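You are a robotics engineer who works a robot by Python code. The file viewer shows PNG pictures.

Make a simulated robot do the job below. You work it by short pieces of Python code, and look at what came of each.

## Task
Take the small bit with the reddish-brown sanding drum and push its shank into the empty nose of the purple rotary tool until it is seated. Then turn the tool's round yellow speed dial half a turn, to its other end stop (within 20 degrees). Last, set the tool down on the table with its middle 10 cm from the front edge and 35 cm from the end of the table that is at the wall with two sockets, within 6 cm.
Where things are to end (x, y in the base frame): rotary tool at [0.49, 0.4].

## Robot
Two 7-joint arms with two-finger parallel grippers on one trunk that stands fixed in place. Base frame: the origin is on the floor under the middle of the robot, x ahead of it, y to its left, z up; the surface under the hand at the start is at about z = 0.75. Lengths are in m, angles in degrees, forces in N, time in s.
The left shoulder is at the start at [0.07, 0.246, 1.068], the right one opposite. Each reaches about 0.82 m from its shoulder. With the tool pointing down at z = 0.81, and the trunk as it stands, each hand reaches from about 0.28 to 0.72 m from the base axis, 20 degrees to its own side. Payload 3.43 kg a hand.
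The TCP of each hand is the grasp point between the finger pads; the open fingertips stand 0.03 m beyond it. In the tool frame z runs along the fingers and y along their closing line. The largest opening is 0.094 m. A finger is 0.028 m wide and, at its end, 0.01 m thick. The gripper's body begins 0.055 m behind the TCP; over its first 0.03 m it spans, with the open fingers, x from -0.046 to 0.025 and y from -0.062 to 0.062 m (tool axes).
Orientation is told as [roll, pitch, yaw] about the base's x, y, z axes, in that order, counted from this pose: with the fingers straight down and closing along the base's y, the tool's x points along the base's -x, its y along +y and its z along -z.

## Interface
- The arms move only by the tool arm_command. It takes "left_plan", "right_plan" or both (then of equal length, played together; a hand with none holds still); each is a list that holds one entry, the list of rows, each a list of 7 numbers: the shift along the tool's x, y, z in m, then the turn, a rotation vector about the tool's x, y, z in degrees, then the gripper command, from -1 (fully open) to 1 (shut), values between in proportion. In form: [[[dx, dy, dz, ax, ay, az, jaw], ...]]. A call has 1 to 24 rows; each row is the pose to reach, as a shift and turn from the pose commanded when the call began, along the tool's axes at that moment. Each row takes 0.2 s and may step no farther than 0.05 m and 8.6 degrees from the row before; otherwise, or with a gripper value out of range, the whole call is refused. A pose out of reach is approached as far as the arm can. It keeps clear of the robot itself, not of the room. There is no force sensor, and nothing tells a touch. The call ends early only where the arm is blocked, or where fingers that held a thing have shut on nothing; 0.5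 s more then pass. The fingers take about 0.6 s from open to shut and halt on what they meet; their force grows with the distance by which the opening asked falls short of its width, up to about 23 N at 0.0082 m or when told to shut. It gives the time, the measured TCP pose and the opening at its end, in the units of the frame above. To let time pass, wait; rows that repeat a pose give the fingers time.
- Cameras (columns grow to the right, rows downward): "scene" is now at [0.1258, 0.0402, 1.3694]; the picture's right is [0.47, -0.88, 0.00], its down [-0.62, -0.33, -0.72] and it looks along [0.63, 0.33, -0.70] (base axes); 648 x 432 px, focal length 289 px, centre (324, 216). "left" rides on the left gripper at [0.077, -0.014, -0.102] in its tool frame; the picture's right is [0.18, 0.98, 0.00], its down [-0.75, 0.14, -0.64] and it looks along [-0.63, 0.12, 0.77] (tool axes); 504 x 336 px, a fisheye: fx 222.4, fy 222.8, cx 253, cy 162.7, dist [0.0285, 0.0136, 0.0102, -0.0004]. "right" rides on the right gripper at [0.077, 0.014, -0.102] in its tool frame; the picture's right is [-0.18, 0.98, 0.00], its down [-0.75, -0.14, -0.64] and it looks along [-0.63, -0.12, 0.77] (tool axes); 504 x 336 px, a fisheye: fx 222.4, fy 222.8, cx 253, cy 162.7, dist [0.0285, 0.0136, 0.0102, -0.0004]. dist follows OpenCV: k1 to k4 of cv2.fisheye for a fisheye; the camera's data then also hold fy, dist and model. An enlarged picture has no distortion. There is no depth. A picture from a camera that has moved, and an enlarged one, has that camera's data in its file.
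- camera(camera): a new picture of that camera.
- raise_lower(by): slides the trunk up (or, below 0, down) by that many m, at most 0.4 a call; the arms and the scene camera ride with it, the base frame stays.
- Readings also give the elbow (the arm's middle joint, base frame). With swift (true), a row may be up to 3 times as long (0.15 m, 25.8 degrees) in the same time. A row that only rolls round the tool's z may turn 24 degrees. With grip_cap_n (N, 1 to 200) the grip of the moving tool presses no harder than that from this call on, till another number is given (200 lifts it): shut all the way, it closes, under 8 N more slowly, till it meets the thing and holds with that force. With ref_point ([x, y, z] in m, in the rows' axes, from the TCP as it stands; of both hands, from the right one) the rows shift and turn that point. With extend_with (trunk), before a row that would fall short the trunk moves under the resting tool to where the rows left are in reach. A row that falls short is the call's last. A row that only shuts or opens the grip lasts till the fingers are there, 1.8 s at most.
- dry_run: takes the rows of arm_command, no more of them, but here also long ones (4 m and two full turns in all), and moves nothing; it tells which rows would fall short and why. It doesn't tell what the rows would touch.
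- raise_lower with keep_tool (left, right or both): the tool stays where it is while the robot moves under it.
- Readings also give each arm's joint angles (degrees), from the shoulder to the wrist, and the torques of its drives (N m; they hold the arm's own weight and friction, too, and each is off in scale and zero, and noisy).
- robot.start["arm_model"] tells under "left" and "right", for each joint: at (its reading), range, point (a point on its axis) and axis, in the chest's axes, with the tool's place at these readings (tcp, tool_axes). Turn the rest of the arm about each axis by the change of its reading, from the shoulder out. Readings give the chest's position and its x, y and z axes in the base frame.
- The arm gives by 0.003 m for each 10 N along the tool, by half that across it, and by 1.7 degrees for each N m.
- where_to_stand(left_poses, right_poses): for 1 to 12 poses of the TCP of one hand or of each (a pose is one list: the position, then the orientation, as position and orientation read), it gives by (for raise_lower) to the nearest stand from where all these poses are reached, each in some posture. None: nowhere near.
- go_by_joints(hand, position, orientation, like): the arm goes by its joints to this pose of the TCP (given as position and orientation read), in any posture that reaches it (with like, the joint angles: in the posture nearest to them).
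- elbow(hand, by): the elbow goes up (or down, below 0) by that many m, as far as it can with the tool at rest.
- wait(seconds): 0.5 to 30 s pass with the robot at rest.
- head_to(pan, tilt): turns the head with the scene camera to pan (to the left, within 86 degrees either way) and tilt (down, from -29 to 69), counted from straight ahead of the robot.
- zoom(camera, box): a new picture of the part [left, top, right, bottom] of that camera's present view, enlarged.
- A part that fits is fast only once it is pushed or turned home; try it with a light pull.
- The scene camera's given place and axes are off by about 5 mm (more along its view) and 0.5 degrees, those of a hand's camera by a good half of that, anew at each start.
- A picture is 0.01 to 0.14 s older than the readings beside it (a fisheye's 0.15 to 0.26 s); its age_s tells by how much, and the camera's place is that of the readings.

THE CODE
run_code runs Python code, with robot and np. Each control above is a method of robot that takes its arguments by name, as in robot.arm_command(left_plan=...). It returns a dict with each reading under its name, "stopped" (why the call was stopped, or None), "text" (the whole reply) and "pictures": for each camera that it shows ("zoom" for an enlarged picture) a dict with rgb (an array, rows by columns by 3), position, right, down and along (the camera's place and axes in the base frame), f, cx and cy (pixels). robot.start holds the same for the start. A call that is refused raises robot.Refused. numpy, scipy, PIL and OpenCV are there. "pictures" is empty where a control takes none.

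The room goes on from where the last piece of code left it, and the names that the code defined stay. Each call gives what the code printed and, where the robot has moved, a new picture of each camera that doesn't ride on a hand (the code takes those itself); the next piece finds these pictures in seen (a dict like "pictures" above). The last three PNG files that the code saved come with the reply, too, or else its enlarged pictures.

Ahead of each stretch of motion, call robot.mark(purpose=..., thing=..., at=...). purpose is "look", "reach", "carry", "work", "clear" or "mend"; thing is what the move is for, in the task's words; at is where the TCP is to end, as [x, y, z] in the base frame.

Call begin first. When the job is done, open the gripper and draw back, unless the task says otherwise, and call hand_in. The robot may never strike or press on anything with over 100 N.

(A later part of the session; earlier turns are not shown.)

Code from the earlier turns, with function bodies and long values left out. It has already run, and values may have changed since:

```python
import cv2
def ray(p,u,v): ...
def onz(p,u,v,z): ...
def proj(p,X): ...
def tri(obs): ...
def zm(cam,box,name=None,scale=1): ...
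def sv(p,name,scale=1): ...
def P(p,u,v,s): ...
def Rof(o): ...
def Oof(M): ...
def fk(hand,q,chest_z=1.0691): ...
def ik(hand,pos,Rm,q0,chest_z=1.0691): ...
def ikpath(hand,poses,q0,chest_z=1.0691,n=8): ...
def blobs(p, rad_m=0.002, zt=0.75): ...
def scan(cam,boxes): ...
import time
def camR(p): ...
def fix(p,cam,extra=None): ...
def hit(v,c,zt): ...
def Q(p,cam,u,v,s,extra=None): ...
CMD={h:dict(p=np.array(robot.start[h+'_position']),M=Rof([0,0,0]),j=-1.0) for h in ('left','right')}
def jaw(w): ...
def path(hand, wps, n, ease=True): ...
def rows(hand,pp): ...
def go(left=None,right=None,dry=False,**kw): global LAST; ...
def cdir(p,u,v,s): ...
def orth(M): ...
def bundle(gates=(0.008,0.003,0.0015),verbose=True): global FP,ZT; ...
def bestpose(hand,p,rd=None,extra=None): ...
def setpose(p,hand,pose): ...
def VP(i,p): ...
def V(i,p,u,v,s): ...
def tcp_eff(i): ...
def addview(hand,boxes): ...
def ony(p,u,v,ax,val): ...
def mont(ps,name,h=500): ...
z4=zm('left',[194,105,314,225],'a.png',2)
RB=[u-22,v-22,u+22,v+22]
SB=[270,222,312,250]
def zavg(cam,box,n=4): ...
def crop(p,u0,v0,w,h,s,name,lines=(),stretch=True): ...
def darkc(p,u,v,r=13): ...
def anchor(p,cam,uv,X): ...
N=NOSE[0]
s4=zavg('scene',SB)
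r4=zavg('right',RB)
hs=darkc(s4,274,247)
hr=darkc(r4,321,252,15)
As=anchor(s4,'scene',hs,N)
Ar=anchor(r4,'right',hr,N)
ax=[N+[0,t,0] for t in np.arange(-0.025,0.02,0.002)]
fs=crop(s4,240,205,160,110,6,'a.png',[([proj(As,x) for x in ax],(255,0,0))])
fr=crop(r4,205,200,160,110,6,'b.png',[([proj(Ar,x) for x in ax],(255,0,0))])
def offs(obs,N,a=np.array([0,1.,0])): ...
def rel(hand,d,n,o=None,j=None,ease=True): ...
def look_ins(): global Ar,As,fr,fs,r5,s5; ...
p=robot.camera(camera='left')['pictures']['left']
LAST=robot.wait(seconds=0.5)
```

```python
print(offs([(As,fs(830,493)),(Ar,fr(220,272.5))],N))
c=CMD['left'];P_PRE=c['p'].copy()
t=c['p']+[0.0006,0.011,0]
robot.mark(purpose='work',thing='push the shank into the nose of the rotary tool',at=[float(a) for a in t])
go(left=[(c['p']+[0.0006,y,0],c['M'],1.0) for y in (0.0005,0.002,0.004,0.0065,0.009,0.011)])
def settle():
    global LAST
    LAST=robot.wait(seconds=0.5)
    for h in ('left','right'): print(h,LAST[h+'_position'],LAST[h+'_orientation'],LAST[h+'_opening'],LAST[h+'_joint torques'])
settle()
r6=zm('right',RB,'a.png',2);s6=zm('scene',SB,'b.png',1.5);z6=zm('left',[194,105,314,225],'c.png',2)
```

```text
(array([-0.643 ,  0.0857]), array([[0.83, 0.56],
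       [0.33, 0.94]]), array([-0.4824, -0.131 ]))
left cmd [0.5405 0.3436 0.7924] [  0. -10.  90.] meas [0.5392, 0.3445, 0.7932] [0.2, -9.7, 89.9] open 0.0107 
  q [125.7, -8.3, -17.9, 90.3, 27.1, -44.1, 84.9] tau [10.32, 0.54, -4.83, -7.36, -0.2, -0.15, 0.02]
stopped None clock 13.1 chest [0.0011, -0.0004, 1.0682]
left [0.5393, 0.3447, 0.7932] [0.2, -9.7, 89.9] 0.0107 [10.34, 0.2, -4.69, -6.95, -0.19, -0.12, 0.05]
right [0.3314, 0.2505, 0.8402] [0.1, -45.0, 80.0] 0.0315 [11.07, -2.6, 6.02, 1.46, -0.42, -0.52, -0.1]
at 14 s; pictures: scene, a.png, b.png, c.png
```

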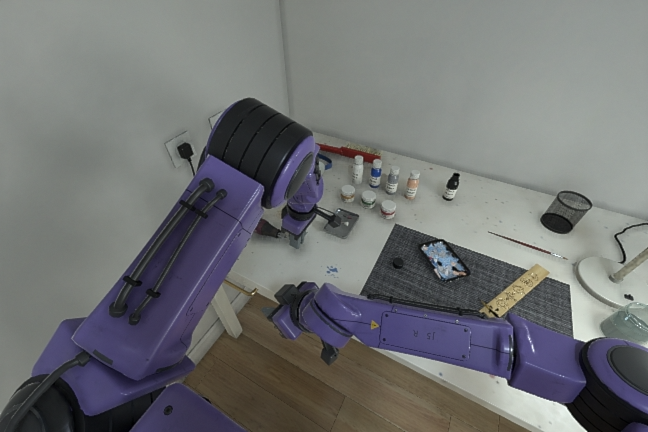

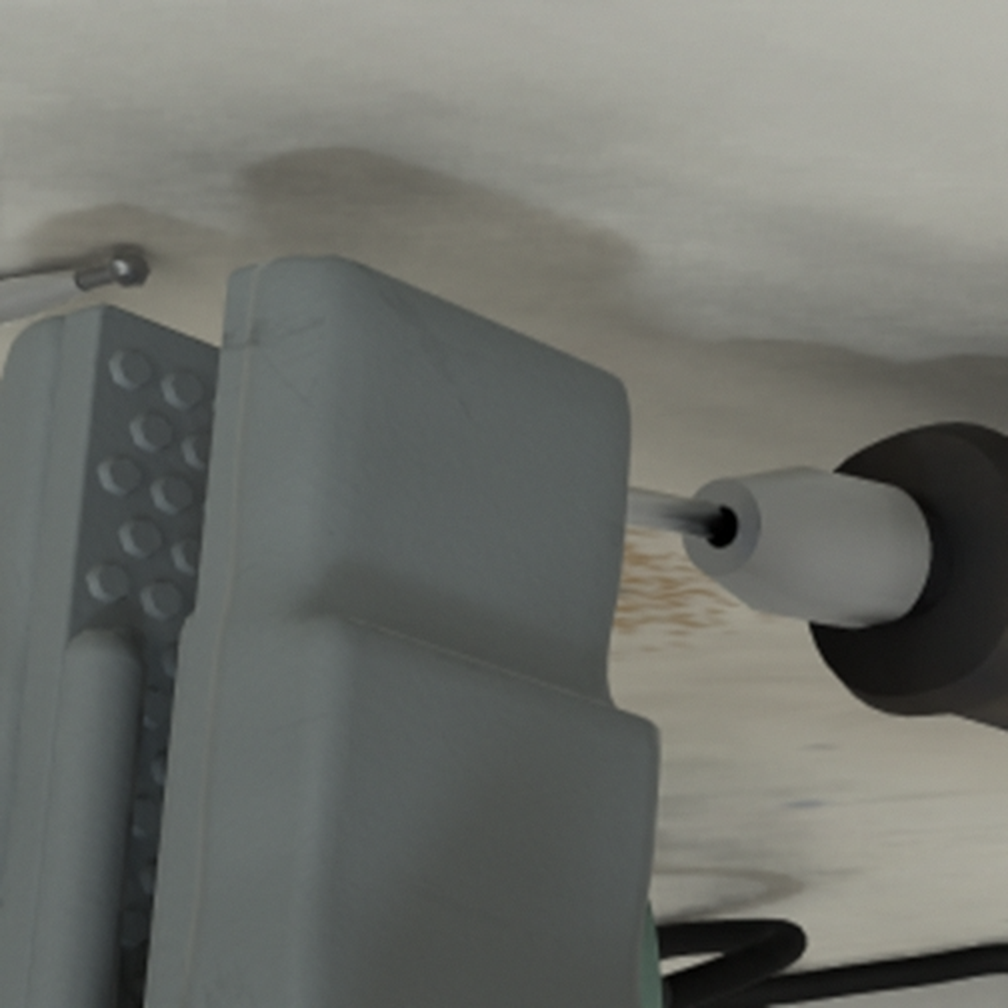

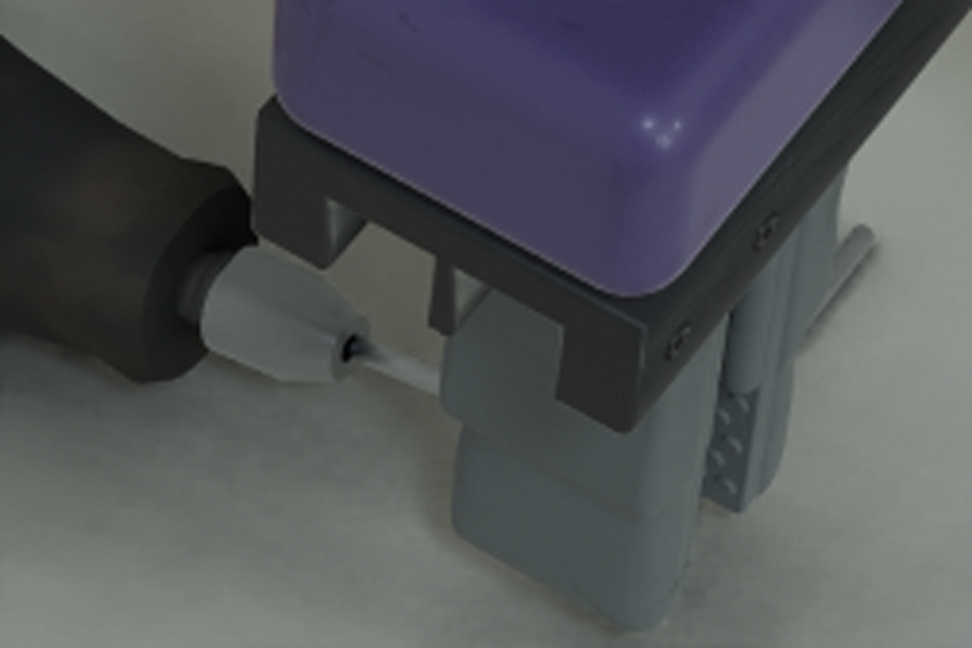

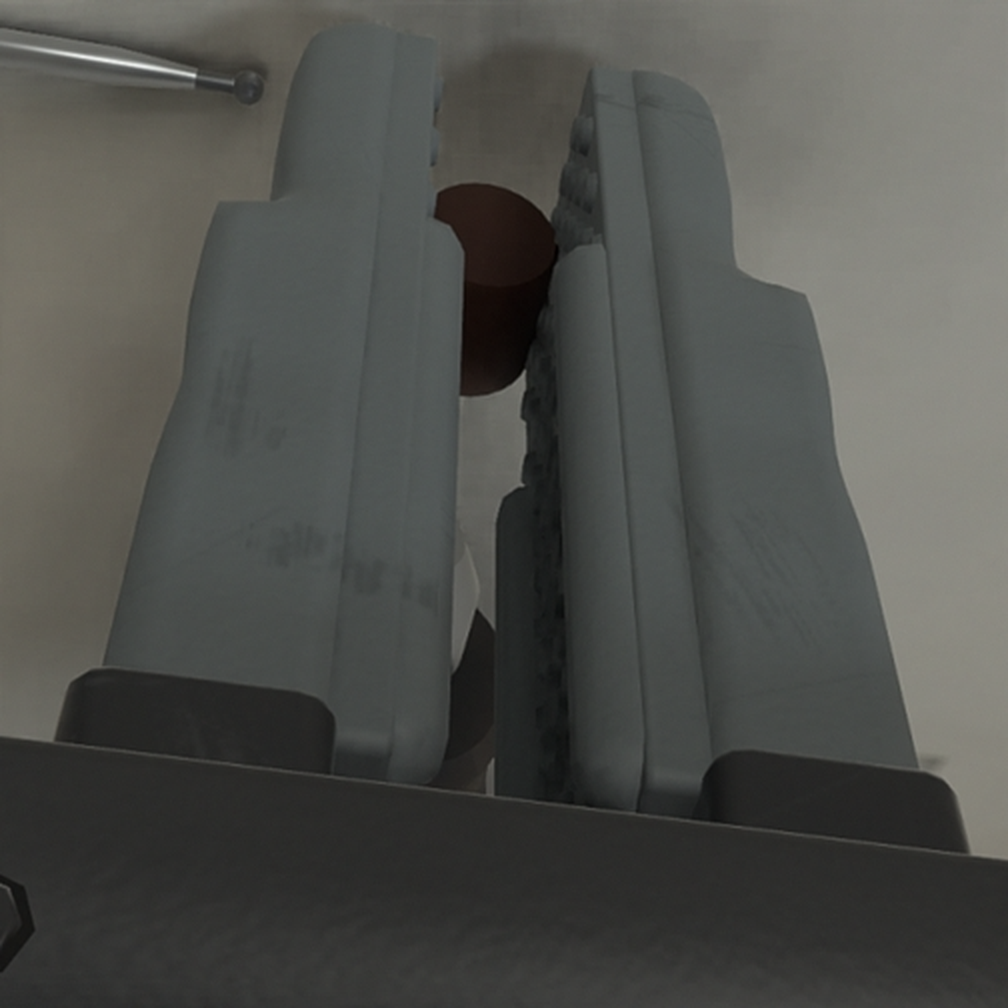

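```python
PSI=70;A_=np.array([np.cos(np.radians(PSI)),np.sin(np.radians(PSI)),0]);B_=np.array([A_[1],-A_[0],0]);UP=np.array([0,0,1.])
DR=np.array([0.44,0.15,0.757])
Lplace=DR-0.0055*A_;Lplace[2]=0.781
ql=LAST['left_joint angles'];qr=LAST['right_joint angles']
nose2=DR+0.042*A_;dial2=nose2+0.15*A_
f3=lambda p,z:[round(float(p[0]),3),round(float(p[1]),3),z]
ikpath('left',[f3(Lplace,0.781)+[0,0,PSI],[0.54,0.50,0.79,0,0,90],f3(nose2+0.115*A_,0.79)+[0,0,PSI],f3(dial2,0.822)+[0,0,PSI],f3(dial2,0.822)+[0,0,PSI-92],f3(dial2,0.822)+[0,0,PSI-184],[0.49,0.42,0.79,0,0,-90]],ql)
ikpath('right',[f3(DR-0.175*A_,0.83)+[0,-38,PSI],f3(DR-0.006*A_,0.783)+[0,-35,PSI],f3(DR+0.015*A_,0.795)+[0,-45,PSI],f3(nose2+0.03*A_,0.787)+[0,-45,PSI]],qr)
for ln in (20,25,30): ikpath('right',[f3(DR-0.006*A_,0.783)+[0,-ln,PSI]],qr)
c=CMD['left']
pl=path('left',[(c['p']+[0,-0.012,0],[0,-10,90]),(Lplace+[0.004,0.008,0.018],[0,0,PSI]),(Lplace,[0,0,PSI])],15)
pr=path('right',[(DR-0.175*A_+0.073*UP,[0,-38,PSI],jaw(0.028))],15)
go(left=pl,right=pr,dry=True)
print(np.array([p for p,M,j in pl]))
zt=zm('left',[100,0,400,60],'a.png');print({k:v for k,v in zt.items() if k!='rgb'})
```

```text
[0.438, 0.145, 0.781, 0, 0, 70] [140. -18.   8. 113.  27. -30.  77.] err 0.0 elbow [0.27 0.15 1.26]
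[0.54, 0.5, 0.79, 0, 0, 90] [121.  20. -20.  71.  26. -56.  71.] err 0.0 elbow [0.32 0.35 1.18]
[0.494, 0.298, 0.79, 0, 0, 70] [134.   0.  -8. 103.  21. -37.  64.] err 0.0 elbow [0.3  0.25 1.25]
[0.506, 0.33, 0.822, 0, 0, 70] [137.   3. -11. 100.  20. -43.  64.] err 0.0 elbow [0.29 0.27 1.26]
[0.506, 0.33, 0.822, 0, 0, -22] [138.  21.   2. 100. -14. -46.  -2.] err 0.0 elbow [0.27 0.35 1.25]
[0.506, 0.33, 0.822, 0, 0, -114] [135.  40.  17. 100. -40. -60. -72.] err 0.0 elbow [0.25 0.43 1.21]
[0.49, 0.42, 0.79, 0, 0, -90] [136.  46.   7.  96. -40. -55. -63.] err 0.0 elbow [0.23 0.45 1.19]
[0.38, -0.014, 0.83, 0, -38, 70] [  89.   49.   74.  132.   51.   49. -170.] err 0.0 elbow [ 0.28 -0.45  1.06]
[0.438, 0.144, 0.783, 0, -35, 70] [  82.   12.   77.   97.   53.   51. -169.] err 0.0 elbow [ 0.36 -0.28  1.02]
[0.445, 0.164, 0.795, 0, -45, 70] [  77.   13.   80.   97.   45.   43. -163.] err 0.0 elbow [ 0.35 -0.29  1.  ]
[0.465, 0.218, 0.787, 0, -45, 70] [  76.    2.   80.   83.   51.   41. -168.] err 0.0 elbow [ 0.35 -0.23  0.99]
[0.438, 0.144, 0.783, 0, -20, 70] [ 107.   -5.   56.   90.   90.   43. -171.] err 6.4 elbow [ 0.35 -0.2   1.14]
[0.438, 0.144, 0.783, 0, -25, 70] [  96.    3.   66.   92.   73.   50. -171.] err 0.0 elbow [ 0.36 -0.24  1.09]
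[0.438, 0.144, 0.783, 0, -30, 70] [  86.    9.   74.   95.   59.   53. -171.] err 0.0 elbow [ 0.36 -0.26  1.04]
every row is in reach
[[0.5405 0.342  0.7924]
 [0.5405 0.3379 0.7924]
 [0.5404 0.3296 0.7924]
 [0.5362 0.3156 0.7927]
 [0.5271 0.296  0.7934]
 [0.5146 0.2727 0.7943]
 [0.4999 0.2473 0.7953]
 [0.4844 0.2216 0.7964]
 [0.4695 0.1975 0.7974]
 [0.4566 0.1768 0.7983]
 [0.4469 0.1611 0.7988]
 [0.4418 0.1523 0.7989]
 [0.4393 0.1474 0.7922]
 [0.4383 0.1453 0.7847]
 [0.4381 0.1448 0.781 ]]
{'position': array([0.5551, 0.25  , 0.8798]), 'right': array([-0.9832, -0.1804, -0.029 ]), 'down': array([-0.1387,  0.6338,  0.761 ]), 'along': array([-0.1188,  0.7521, -0.6482]), 'f': 264.5, 'cx': 258.7, 'cy': 454.4, 'age_s': 0.191}
at 14 s; pictures: scene, a.png
```

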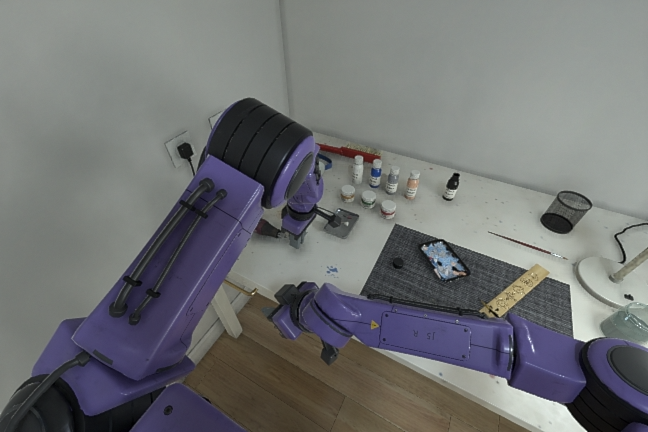

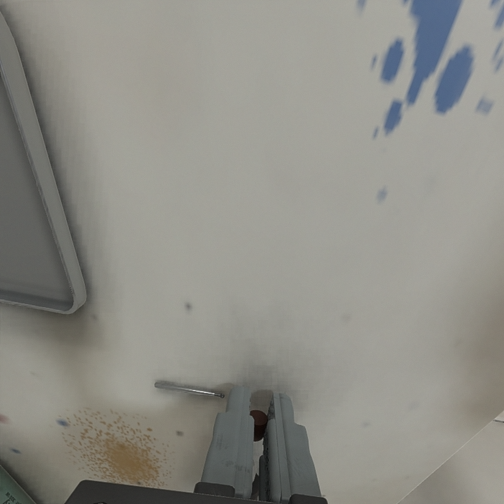

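```python
s6=zavg('scene',SB,2);r6=zavg('right',RB,2)
def shift(a,b,box):
    x0,y0,x1,y1=box;T=np.asarray(a['rgb'],np.float32).mean(2)[y0:y1,x0:x1];C=cv2.matchTemplate(np.asarray(b['rgb'],np.float32).mean(2),T,cv2.TM_CCOEFF_NORMED)
    i,j=np.unravel_index(np.argmax(C),C.shape);i=min(max(i,1),C.shape[0]-2);j=min(max(j,1),C.shape[1]-2)
    di=0.5*(C[i-1,j]-C[i+1,j])/(C[i-1,j]-2*C[i,j]+C[i+1,j]);dj=0.5*(C[i,j-1]-C[i,j+1])/(C[i,j-1]-2*C[i,j]+C[i,j+1])
    return np.array([j+dj-x0,i+di-y0]),C[i,j]
ds,c1=shift(s4,s6,(100,185,235,285));dr,c2=shift(r4,r6,(345,190,440,360));print(ds,dr,c1,c2)
print('finger',shift(r5,r6,(200,170,270,230)),shift(s5,s6,(350,330,420,410)))
As=anchor(s6,'scene',hs+ds,N);Ar=anchor(r6,'right',hr+dr,N)
fs=crop(s6,160,180,160,110,6,'a.png',[([proj(As,x) for x in ax],(255,0,0))])
fr=crop(r6,290,210,160,110,6,'b.png',[([proj(Ar,x) for x in ax],(255,0,0))])
A0s=anchor(s6,'scene',np.array(hs)+[-0.5,-0.17],N);A0r=anchor(r6,'right',np.array(hr)+[-1.24,3.94],N)
print('nose moved',(onz(A0s,*(hs+ds),N[2])-N)*1000,(onz(A0r,*(hr+dr),N[2])-N)*1000,(tri([(A0s,*(hs+ds)),(A0r,*(hr+dr))])[0]-N)*1000)
```

```text
[-40.9996 -15.2483] [35.4182  9.617 ] 0.9974024 0.98568183
finger (array([51.1476, 10.3515]), np.float32(0.99077487)) (array([-49.1229, -23.9583]), np.float32(0.9950791))
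nose moved [-0.4257  8.4833  0.    ] [-0.6822  7.0737  0.    ] [ 0.1835  8.5171 -0.443 ]
at 14 s; pictures: a.png, b.png
```

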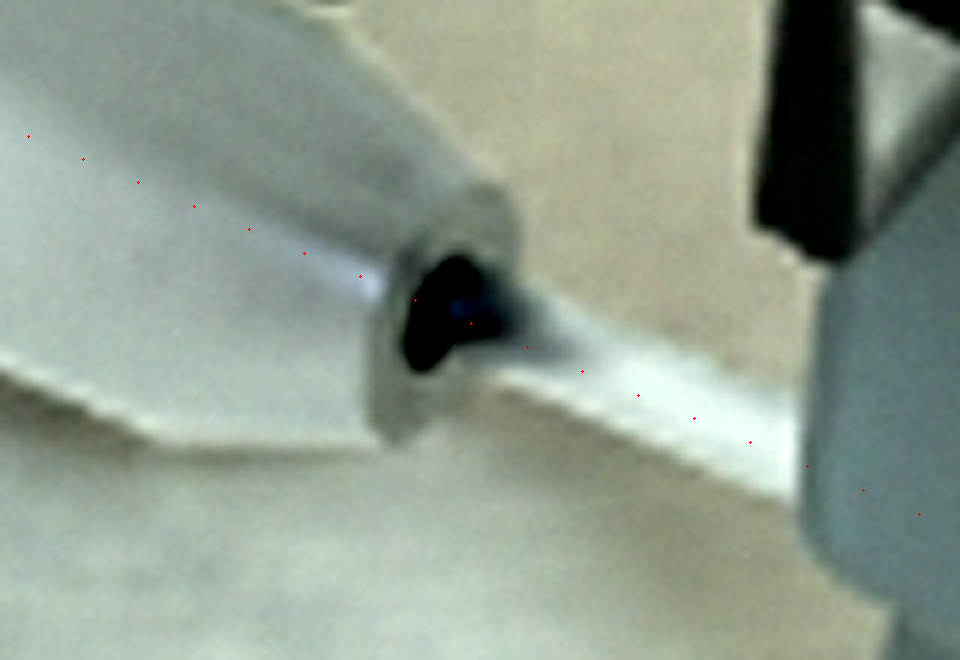

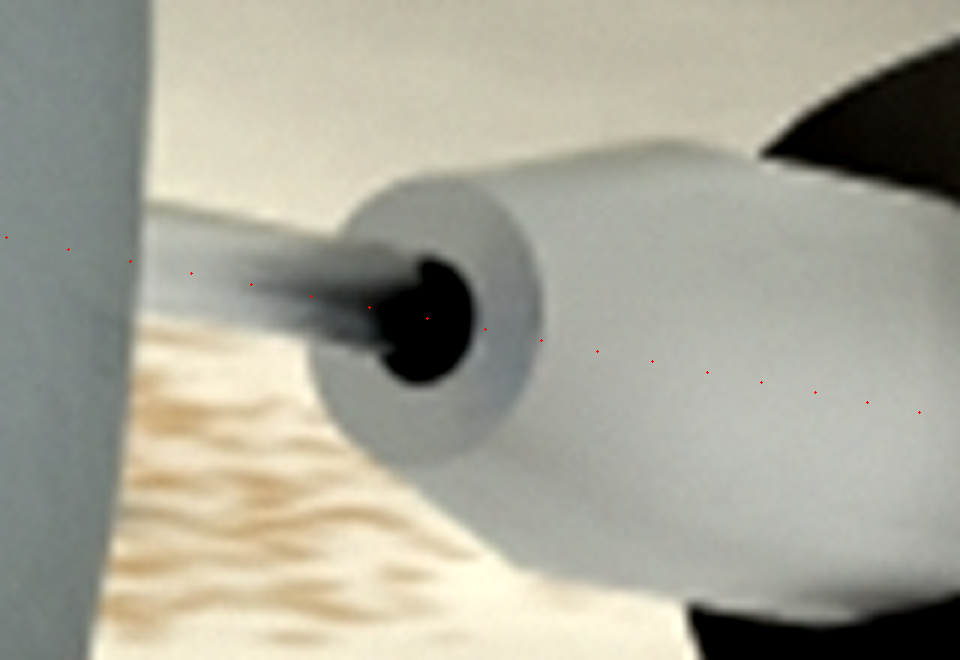

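```python
N=N+[-0.0004,0.0085,0]
c=CMD['left'];t=c['p']+[-0.0009,-0.0018,0.0006]
robot.mark(purpose='mend',thing='recentre the shank on the nose of the rotary tool',at=[float(a) for a in t])
go(left=[(c['p']+[0,-0.0015,0],c['M'],1.0),(t,c['M'],1.0)]);settle()
ax=[N+[0,t,0] for t in np.arange(-0.024,0.02,0.002)]
hs6=fs(440,313.5);hr6=fr(425.5,321)
def look2():
    global s7,r7,As,Ar,fs,fr
    s7=zavg('scene',SB,2);r7=zavg('right',RB,2)
    ds,c1=shift(s6,s7,(60,180,200,270));dr,c2=shift(r6,r7,(390,200,490,370));print('nose',ds,dr,c1,c2)
    print('finger',shift(s6,s7,(300,300,400,420)),shift(r6,r7,(100,115,320,230)))
    As=anchor(s7,'scene',hs6+ds,N);Ar=anchor(r7,'right',hr6+dr,N)
    fs=crop(s7,160,180,160,110,6,'a.png',[([proj(As,x) for x in ax],(255,0,0))])
    fr=crop(r7,290,210,160,110,6,'b.png',[([proj(Ar,x) for x in ax],(255,0,0))])
look2()
```

```text
left cmd [0.5396 0.3418 0.793 ] [  0. -10.  90.] meas [0.5402, 0.3424, 0.7931] [0.2, -9.9, 89.9] open 0.0106 
  q [125.9, -8.5, -17.9, 90.4, 27.2, -44.2, 85.0] tau [10.63, -0.67, -3.54, -6.81, 0.06, -0.21, 0.09]
stopped None clock 14.2 chest [0.001, -0.0001, 1.0682]
left [0.5402, 0.3421, 0.7932] [0.2, -9.9, 89.9] 0.0106 [10.26, -0.26, -3.73, -7.16, 0.0, -0.15, 0.05]
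right [0.3315, 0.2505, 0.8402] [0.1, -45.0, 80.0] 0.0315 [11.14, -2.46, 5.97, 1.35, -0.41, -0.51, -0.08]
nose [ 0.7497 -0.051 ] [1.0795 0.5512] 0.99845576 0.9973408
finger (array([4.9279, 0.357 ]), np.float32(0.995052)) (array([-4.0712,  3.8164]), np.float32(0.9813368))
at 15 s; pictures: scene, a.png, b.png
```

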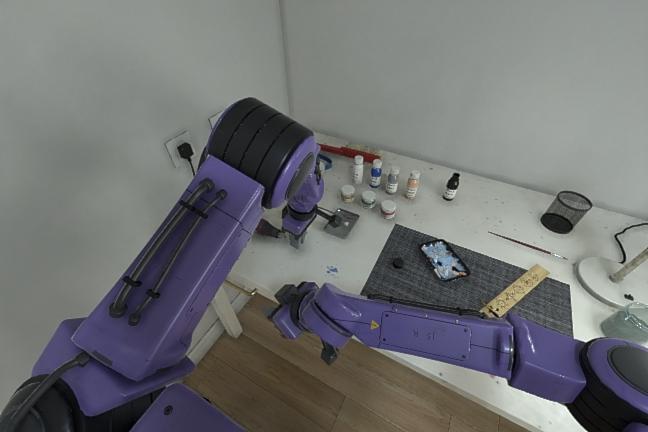

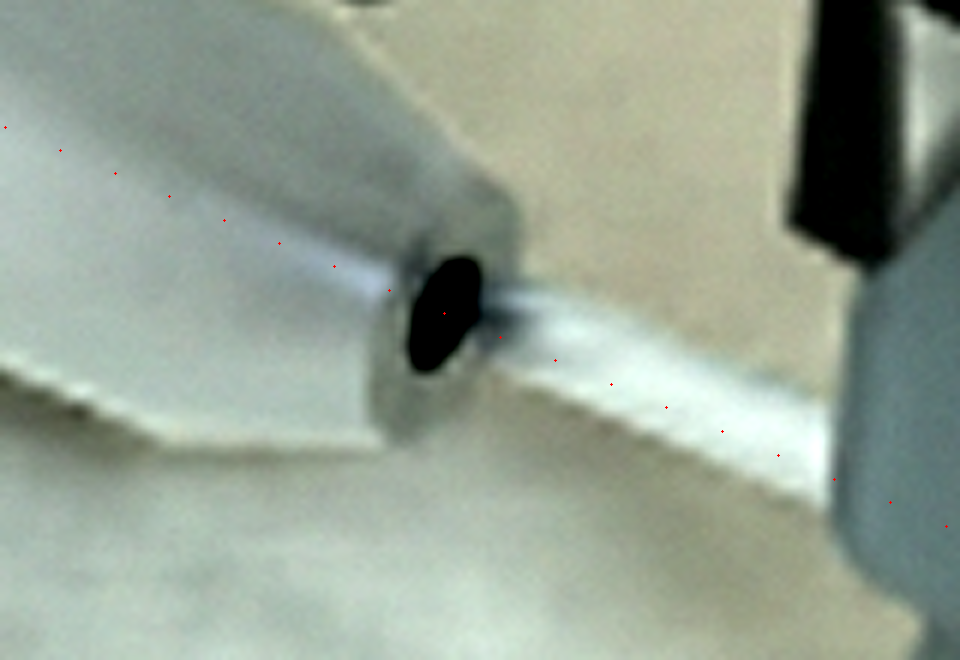

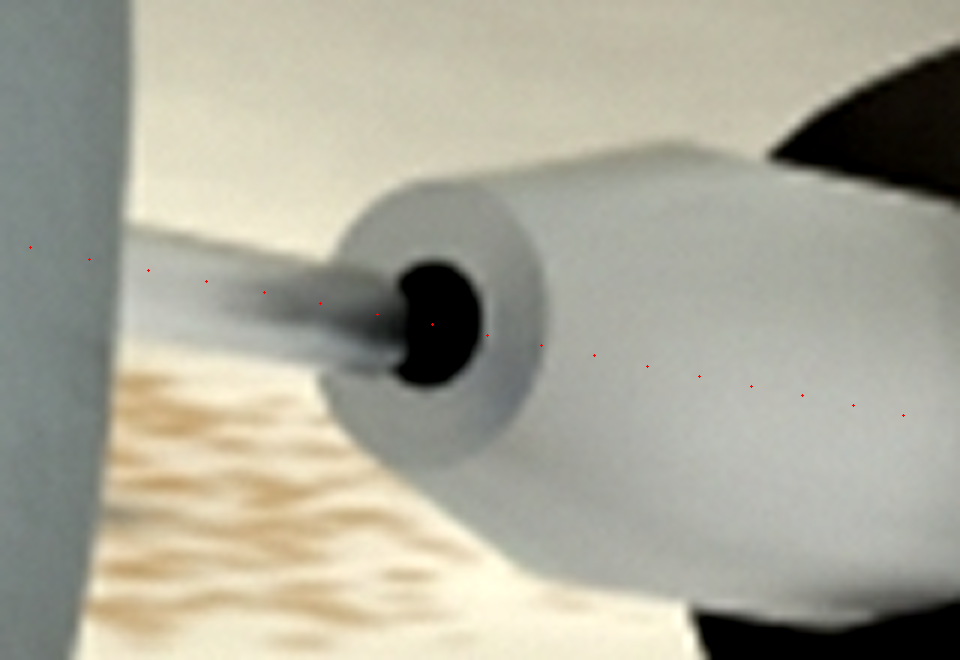

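```python
print(offs([(As,fs(780,435)),(Ar,fr(148,285))],N))
c=CMD['left'];t=c['p']+[-0.0003,0.0045,-0.00015]
robot.mark(purpose='work',thing='push the shank into the nose of the rotary tool',at=[float(a) for a in t])
go(left=[(c['p']+[-0.0003,y,-0.00015],c['M'],1.0) for y in (0.0005,0.0015,0.003,0.0045)]);settle()
look2()
```

```text
(array([0.5144, 0.2597]), array([[0.82, 0.57],
       [0.33, 0.94]]), array([0.5711, 0.414 ]))
left cmd [0.5393 0.3463 0.7928] [  0. -10.  90.] meas [0.5386, 0.3453, 0.7925] [0.2, -9.9, 89.9] open 0.0106 
  q [125.9, -8.2, -18.0, 90.6, 27.1, -44.0, 84.6] tau [9.94, 0.3, -3.93, -7.49, -0.04, -0.12, 0.02]
stopped None clock 15.9 chest [0.0011, -0.0001, 1.0682]
left [0.5386, 0.3454, 0.7924] [0.2, -9.9, 89.9] 0.0106 [10.24, 0.0, -3.79, -7.0, 0.01, -0.13, 0.05]
right [0.3315, 0.2506, 0.8402] [0.1, -45.0, 80.0] 0.0315 [11.15, -2.67, 6.02, 1.38, -0.42, -0.52, -0.07]
nose [0.3294 0.0016] [1.1251 0.4008] 0.9985244 0.9974751
finger (array([-11.8558,  -0.4488]), np.float32(0.9958461)) (array([18.5163,  4.13  ]), np.float32(0.977588))
at 16 s; pictures: scene, a.png, b.png
```

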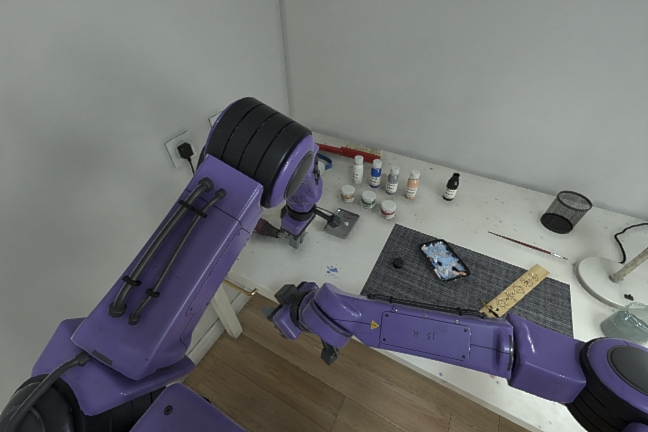

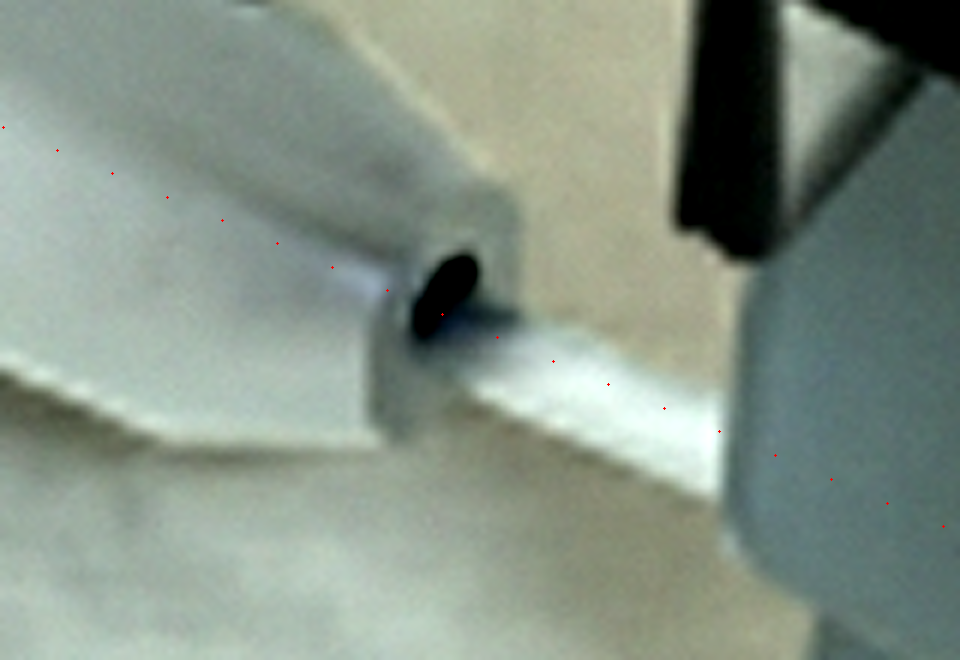

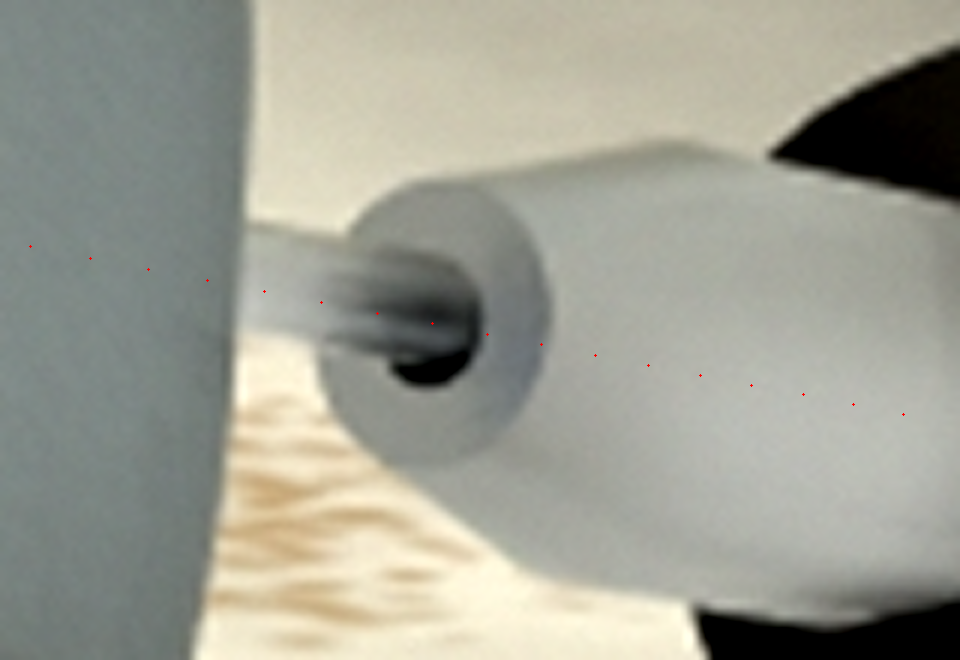

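```python
c=CMD['left'];t=c['p']+[0.0002,0.013,0.00025]
robot.mark(purpose='work',thing='push the shank into the nose of the rotary tool',at=[float(a) for a in t])
go(left=[(c['p']+[0.0002,y,0.00025],c['M'],1.0) for y in (0.001,0.003,0.0055,0.008,0.0105,0.013)]);settle()
r8=zm('right',RB,'a.png',2);s8=zm('scene',SB,'b.png',1.5);z8=zm('left',[194,105,314,225],'c.png',2)
print(shift(r6,r8,(410,200,490,370)),shift(r6,r8,(100,115,320,230)))
```

```text
left cmd [0.5395 0.3593 0.7931] [  0. -10.  90.] meas [0.5411, 0.3579, 0.7933] [0.0, -9.9, 90.0] open 0.0106 
  q [125.7, -6.8, -18.8, 90.1, 26.7, -43.7, 83.5] tau [11.01, -0.88, -4.31, -7.57, -0.23, -0.1, 0.02]
stopped None clock 18.2 chest [0.0012, -0.0001, 1.0681]
left [0.5411, 0.3579, 0.7935] [-0.1, -10.0, 90.1] 0.0106 [10.68, -0.77, -4.22, -7.76, -0.11, -0.07, 0.02]
right [0.3316, 0.2506, 0.8401] [0.1, -45.0, 80.0] 0.0315 [11.02, -3.01, 6.0, 1.53, -0.41, -0.55, -0.09]
(array([6.5452, 4.8018]), np.float32(0.99528944)) (array([89.4043, 28.6368]), np.float32(0.8566085))
at 19 s; pictures: scene, a.png, b.png, c.png
```

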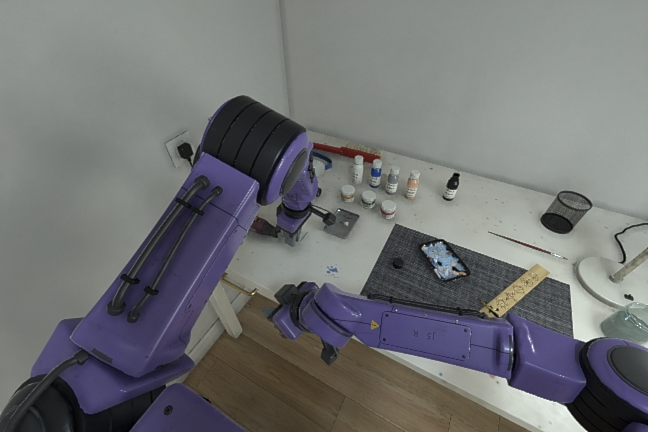

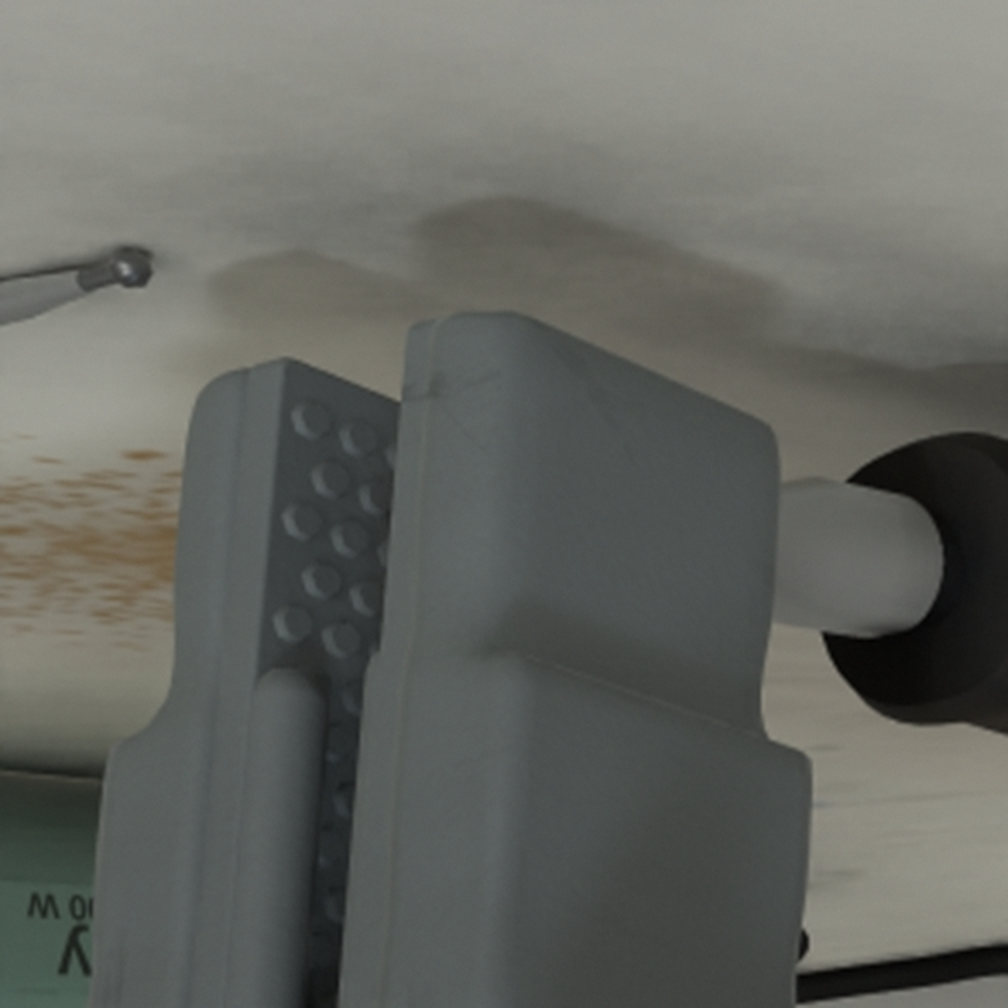

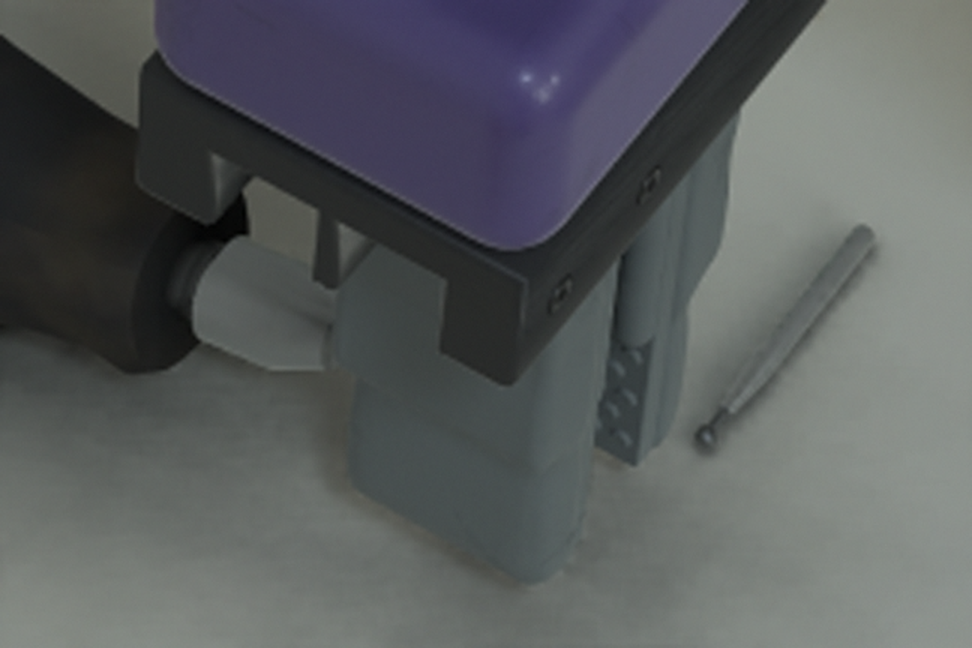

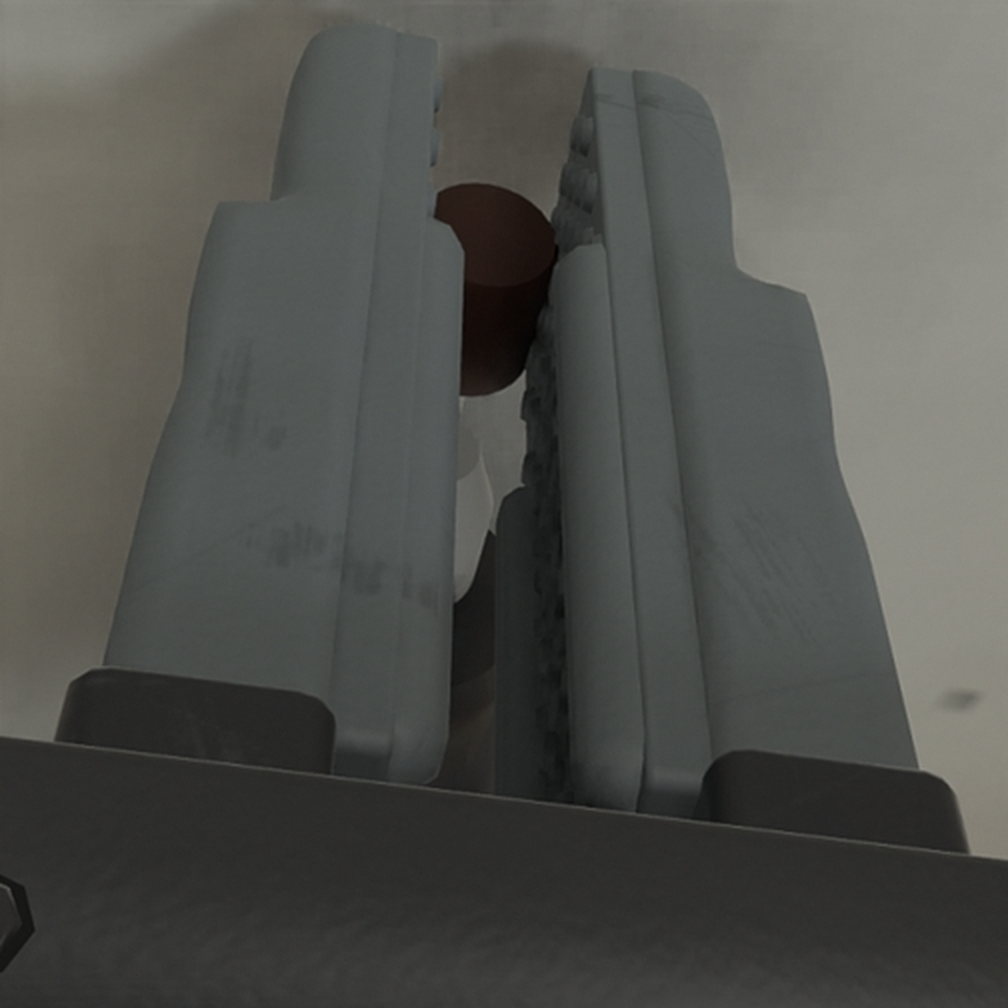

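```python
c=CMD['left'];t=c['p']+[0,0.004,-0.0003]
robot.mark(purpose='work',thing='press the bit home in the rotary tool',at=[float(a) for a in t])
RB2=[RB[0]+12,RB[1],RB[2]+12,RB[3]];r8=zm('right',RB2,'c.png',2)
go(left=[(c['p']+[0,y,-0.0003],c['M'],1.0) for y in (0.001,0.0025,0.004)]);settle()
r9=zm('right',RB2,'a.png',2);s9=zm('scene',SB);z9=zm('left',[194,105,314,225],'b.png',2)
print('scene nose',shift(s8,s9,(60,195,190,260)),'finger',shift(s8,s9,(230,270,440,400)))
print('left nut',shift(z8,z9,(229,205,247,340)))
```

```text
left cmd [0.5395 0.3633 0.7928] [  0. -10.  90.] meas [0.5387, 0.3618, 0.7932] [-0.1, -10.1, 90.0] open 0.0106 
  q [125.5, -6.3, -19.1, 90.0, 26.4, -43.4, 82.9] tau [10.47, 0.09, -4.44, -6.6, -0.16, -0.05, 0.02]
stopped None clock 19.8 chest [0.0011, -0.0004, 1.0682]
left [0.5386, 0.3619, 0.7932] [-0.1, -10.1, 90.0] 0.0106 [10.11, -0.6, -4.16, -6.67, -0.09, -0.16, 0.07]
right [0.3315, 0.2504, 0.8402] [0.1, -45.0, 80.0] 0.0315 [11.18, -2.93, 5.99, 1.38, -0.42, -0.54, -0.09]
scene nose (array([-22.4566,  -7.6007]), np.float32(0.99523526)) finger (array([-23.5455,  -7.4477]), np.float32(0.9923995))
left nut (array([0.0603, 0.2678]), np.float32(0.99827266))
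at 20 s; pictures: scene, c.png, a.png, b.png
```

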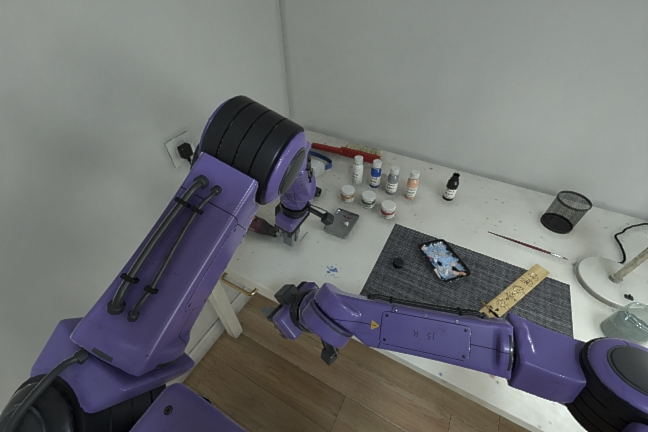

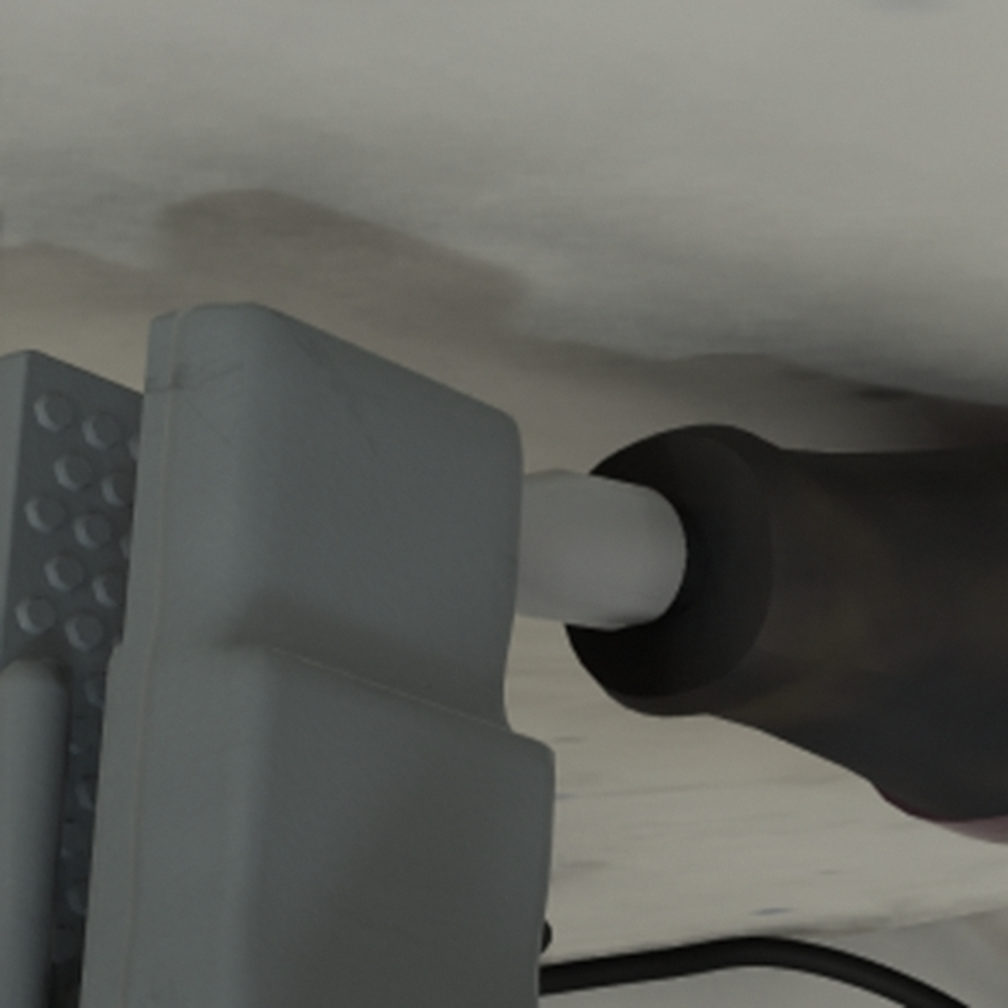

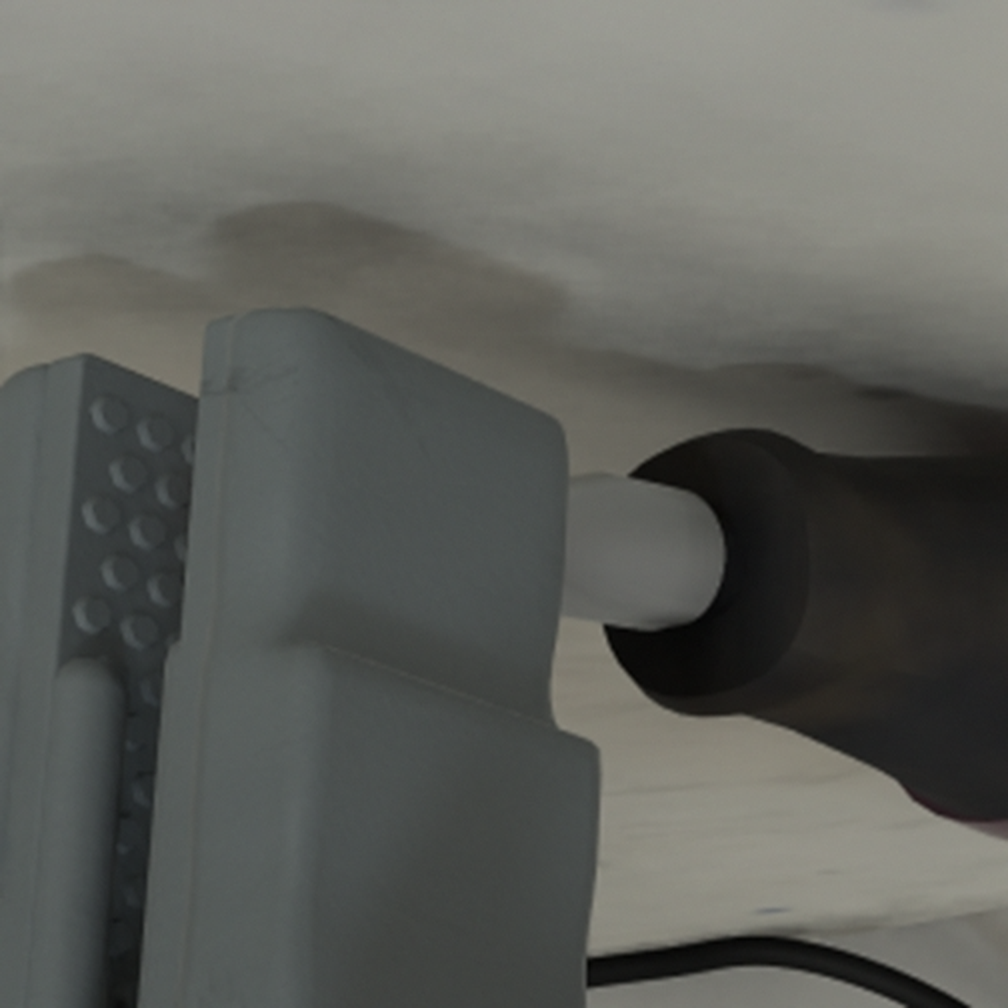

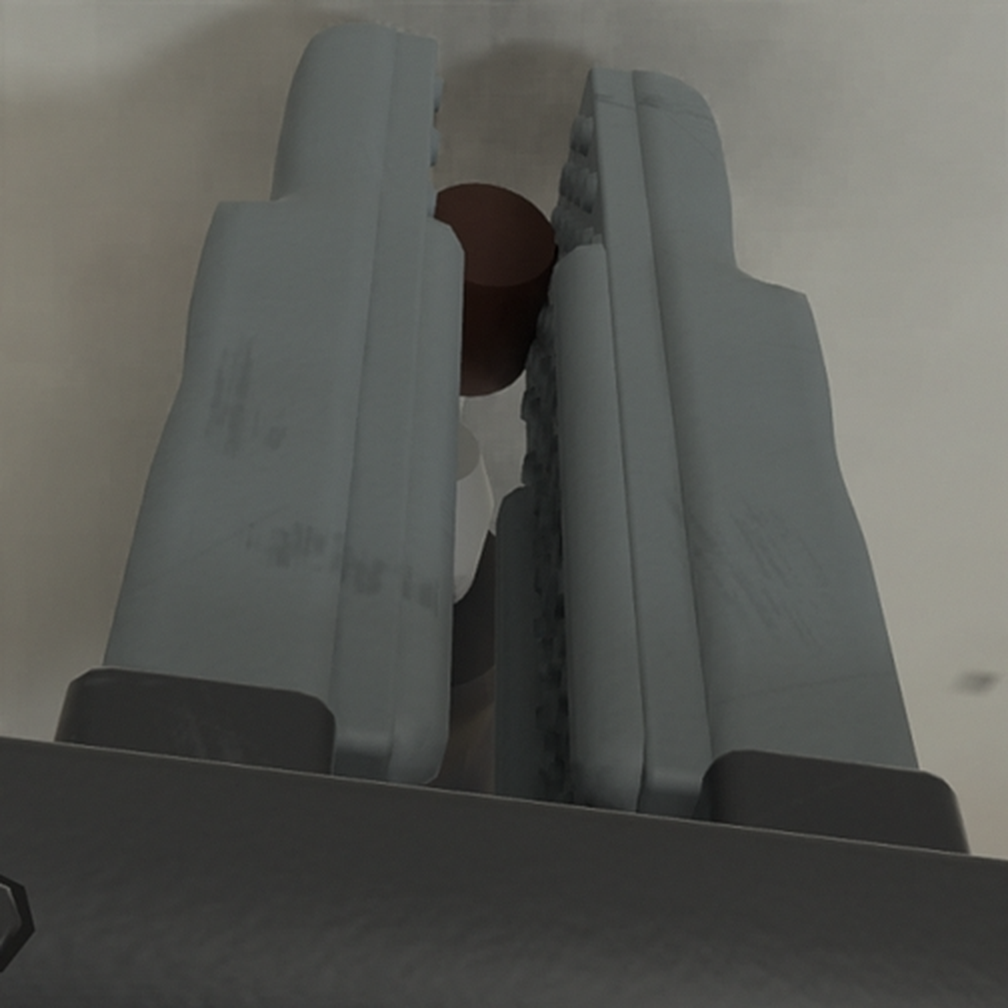

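```python
c=CMD['left'];t=c['p']+[0,-0.005,0]
robot.mark(purpose='work',thing='light pull on the bit to check that it is seated',at=[float(a) for a in t])
go(left=[(c['p']+[0,y,0],c['M'],1.0) for y in (-0.0015,-0.0035,-0.005)]);settle()
r10=zm('right',RB2,'a.png',2);s10=zm('scene',SB);z10=zm('left',[194,105,314,225],'b.png',2)
print('scene nose',shift(s9,s10,(40,190,170,255)),'finger',shift(s9,s10,(210,265,420,395)))
print('left nut',shift(z9,z10,(229,205,247,340)),'drum',shift(z9,z10,(222,85,275,200)))
```

```text
left cmd [0.5395 0.3583 0.7928] [  0. -10.  90.] meas [0.5392, 0.3589, 0.7926] [-0.2, -10.1, 90.1] open 0.0106 
  q [125.6, -6.9, -18.9, 90.2, 26.6, -43.3, 83.5] tau [9.83, -0.69, -2.74, -7.5, 0.32, -0.18, 0.05]
stopped None clock 21.5 chest [0.0009, -0.0001, 1.0682]
left [0.5394, 0.3588, 0.7926] [-0.2, -10.1, 90.1] 0.0106 [10.06, -0.94, -2.67, -7.39, 0.2, -0.08, 0.0]
right [0.3314, 0.2505, 0.8402] [0.1, -45.0, 80.0] 0.0315 [11.15, -2.73, 5.93, 1.45, -0.41, -0.52, -0.09]
scene nose (array([21.2142,  8.305 ]), np.float32(0.9957109)) finger (array([22.6399,  8.8555]), np.float32(0.9933323))
left nut (array([0.0615, 0.1787]), np.float32(0.99906707)) drum (array([0.0039, 0.0084]), np.float32(0.9992272))
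at 22 s; pictures: scene, a.png, b.png
```

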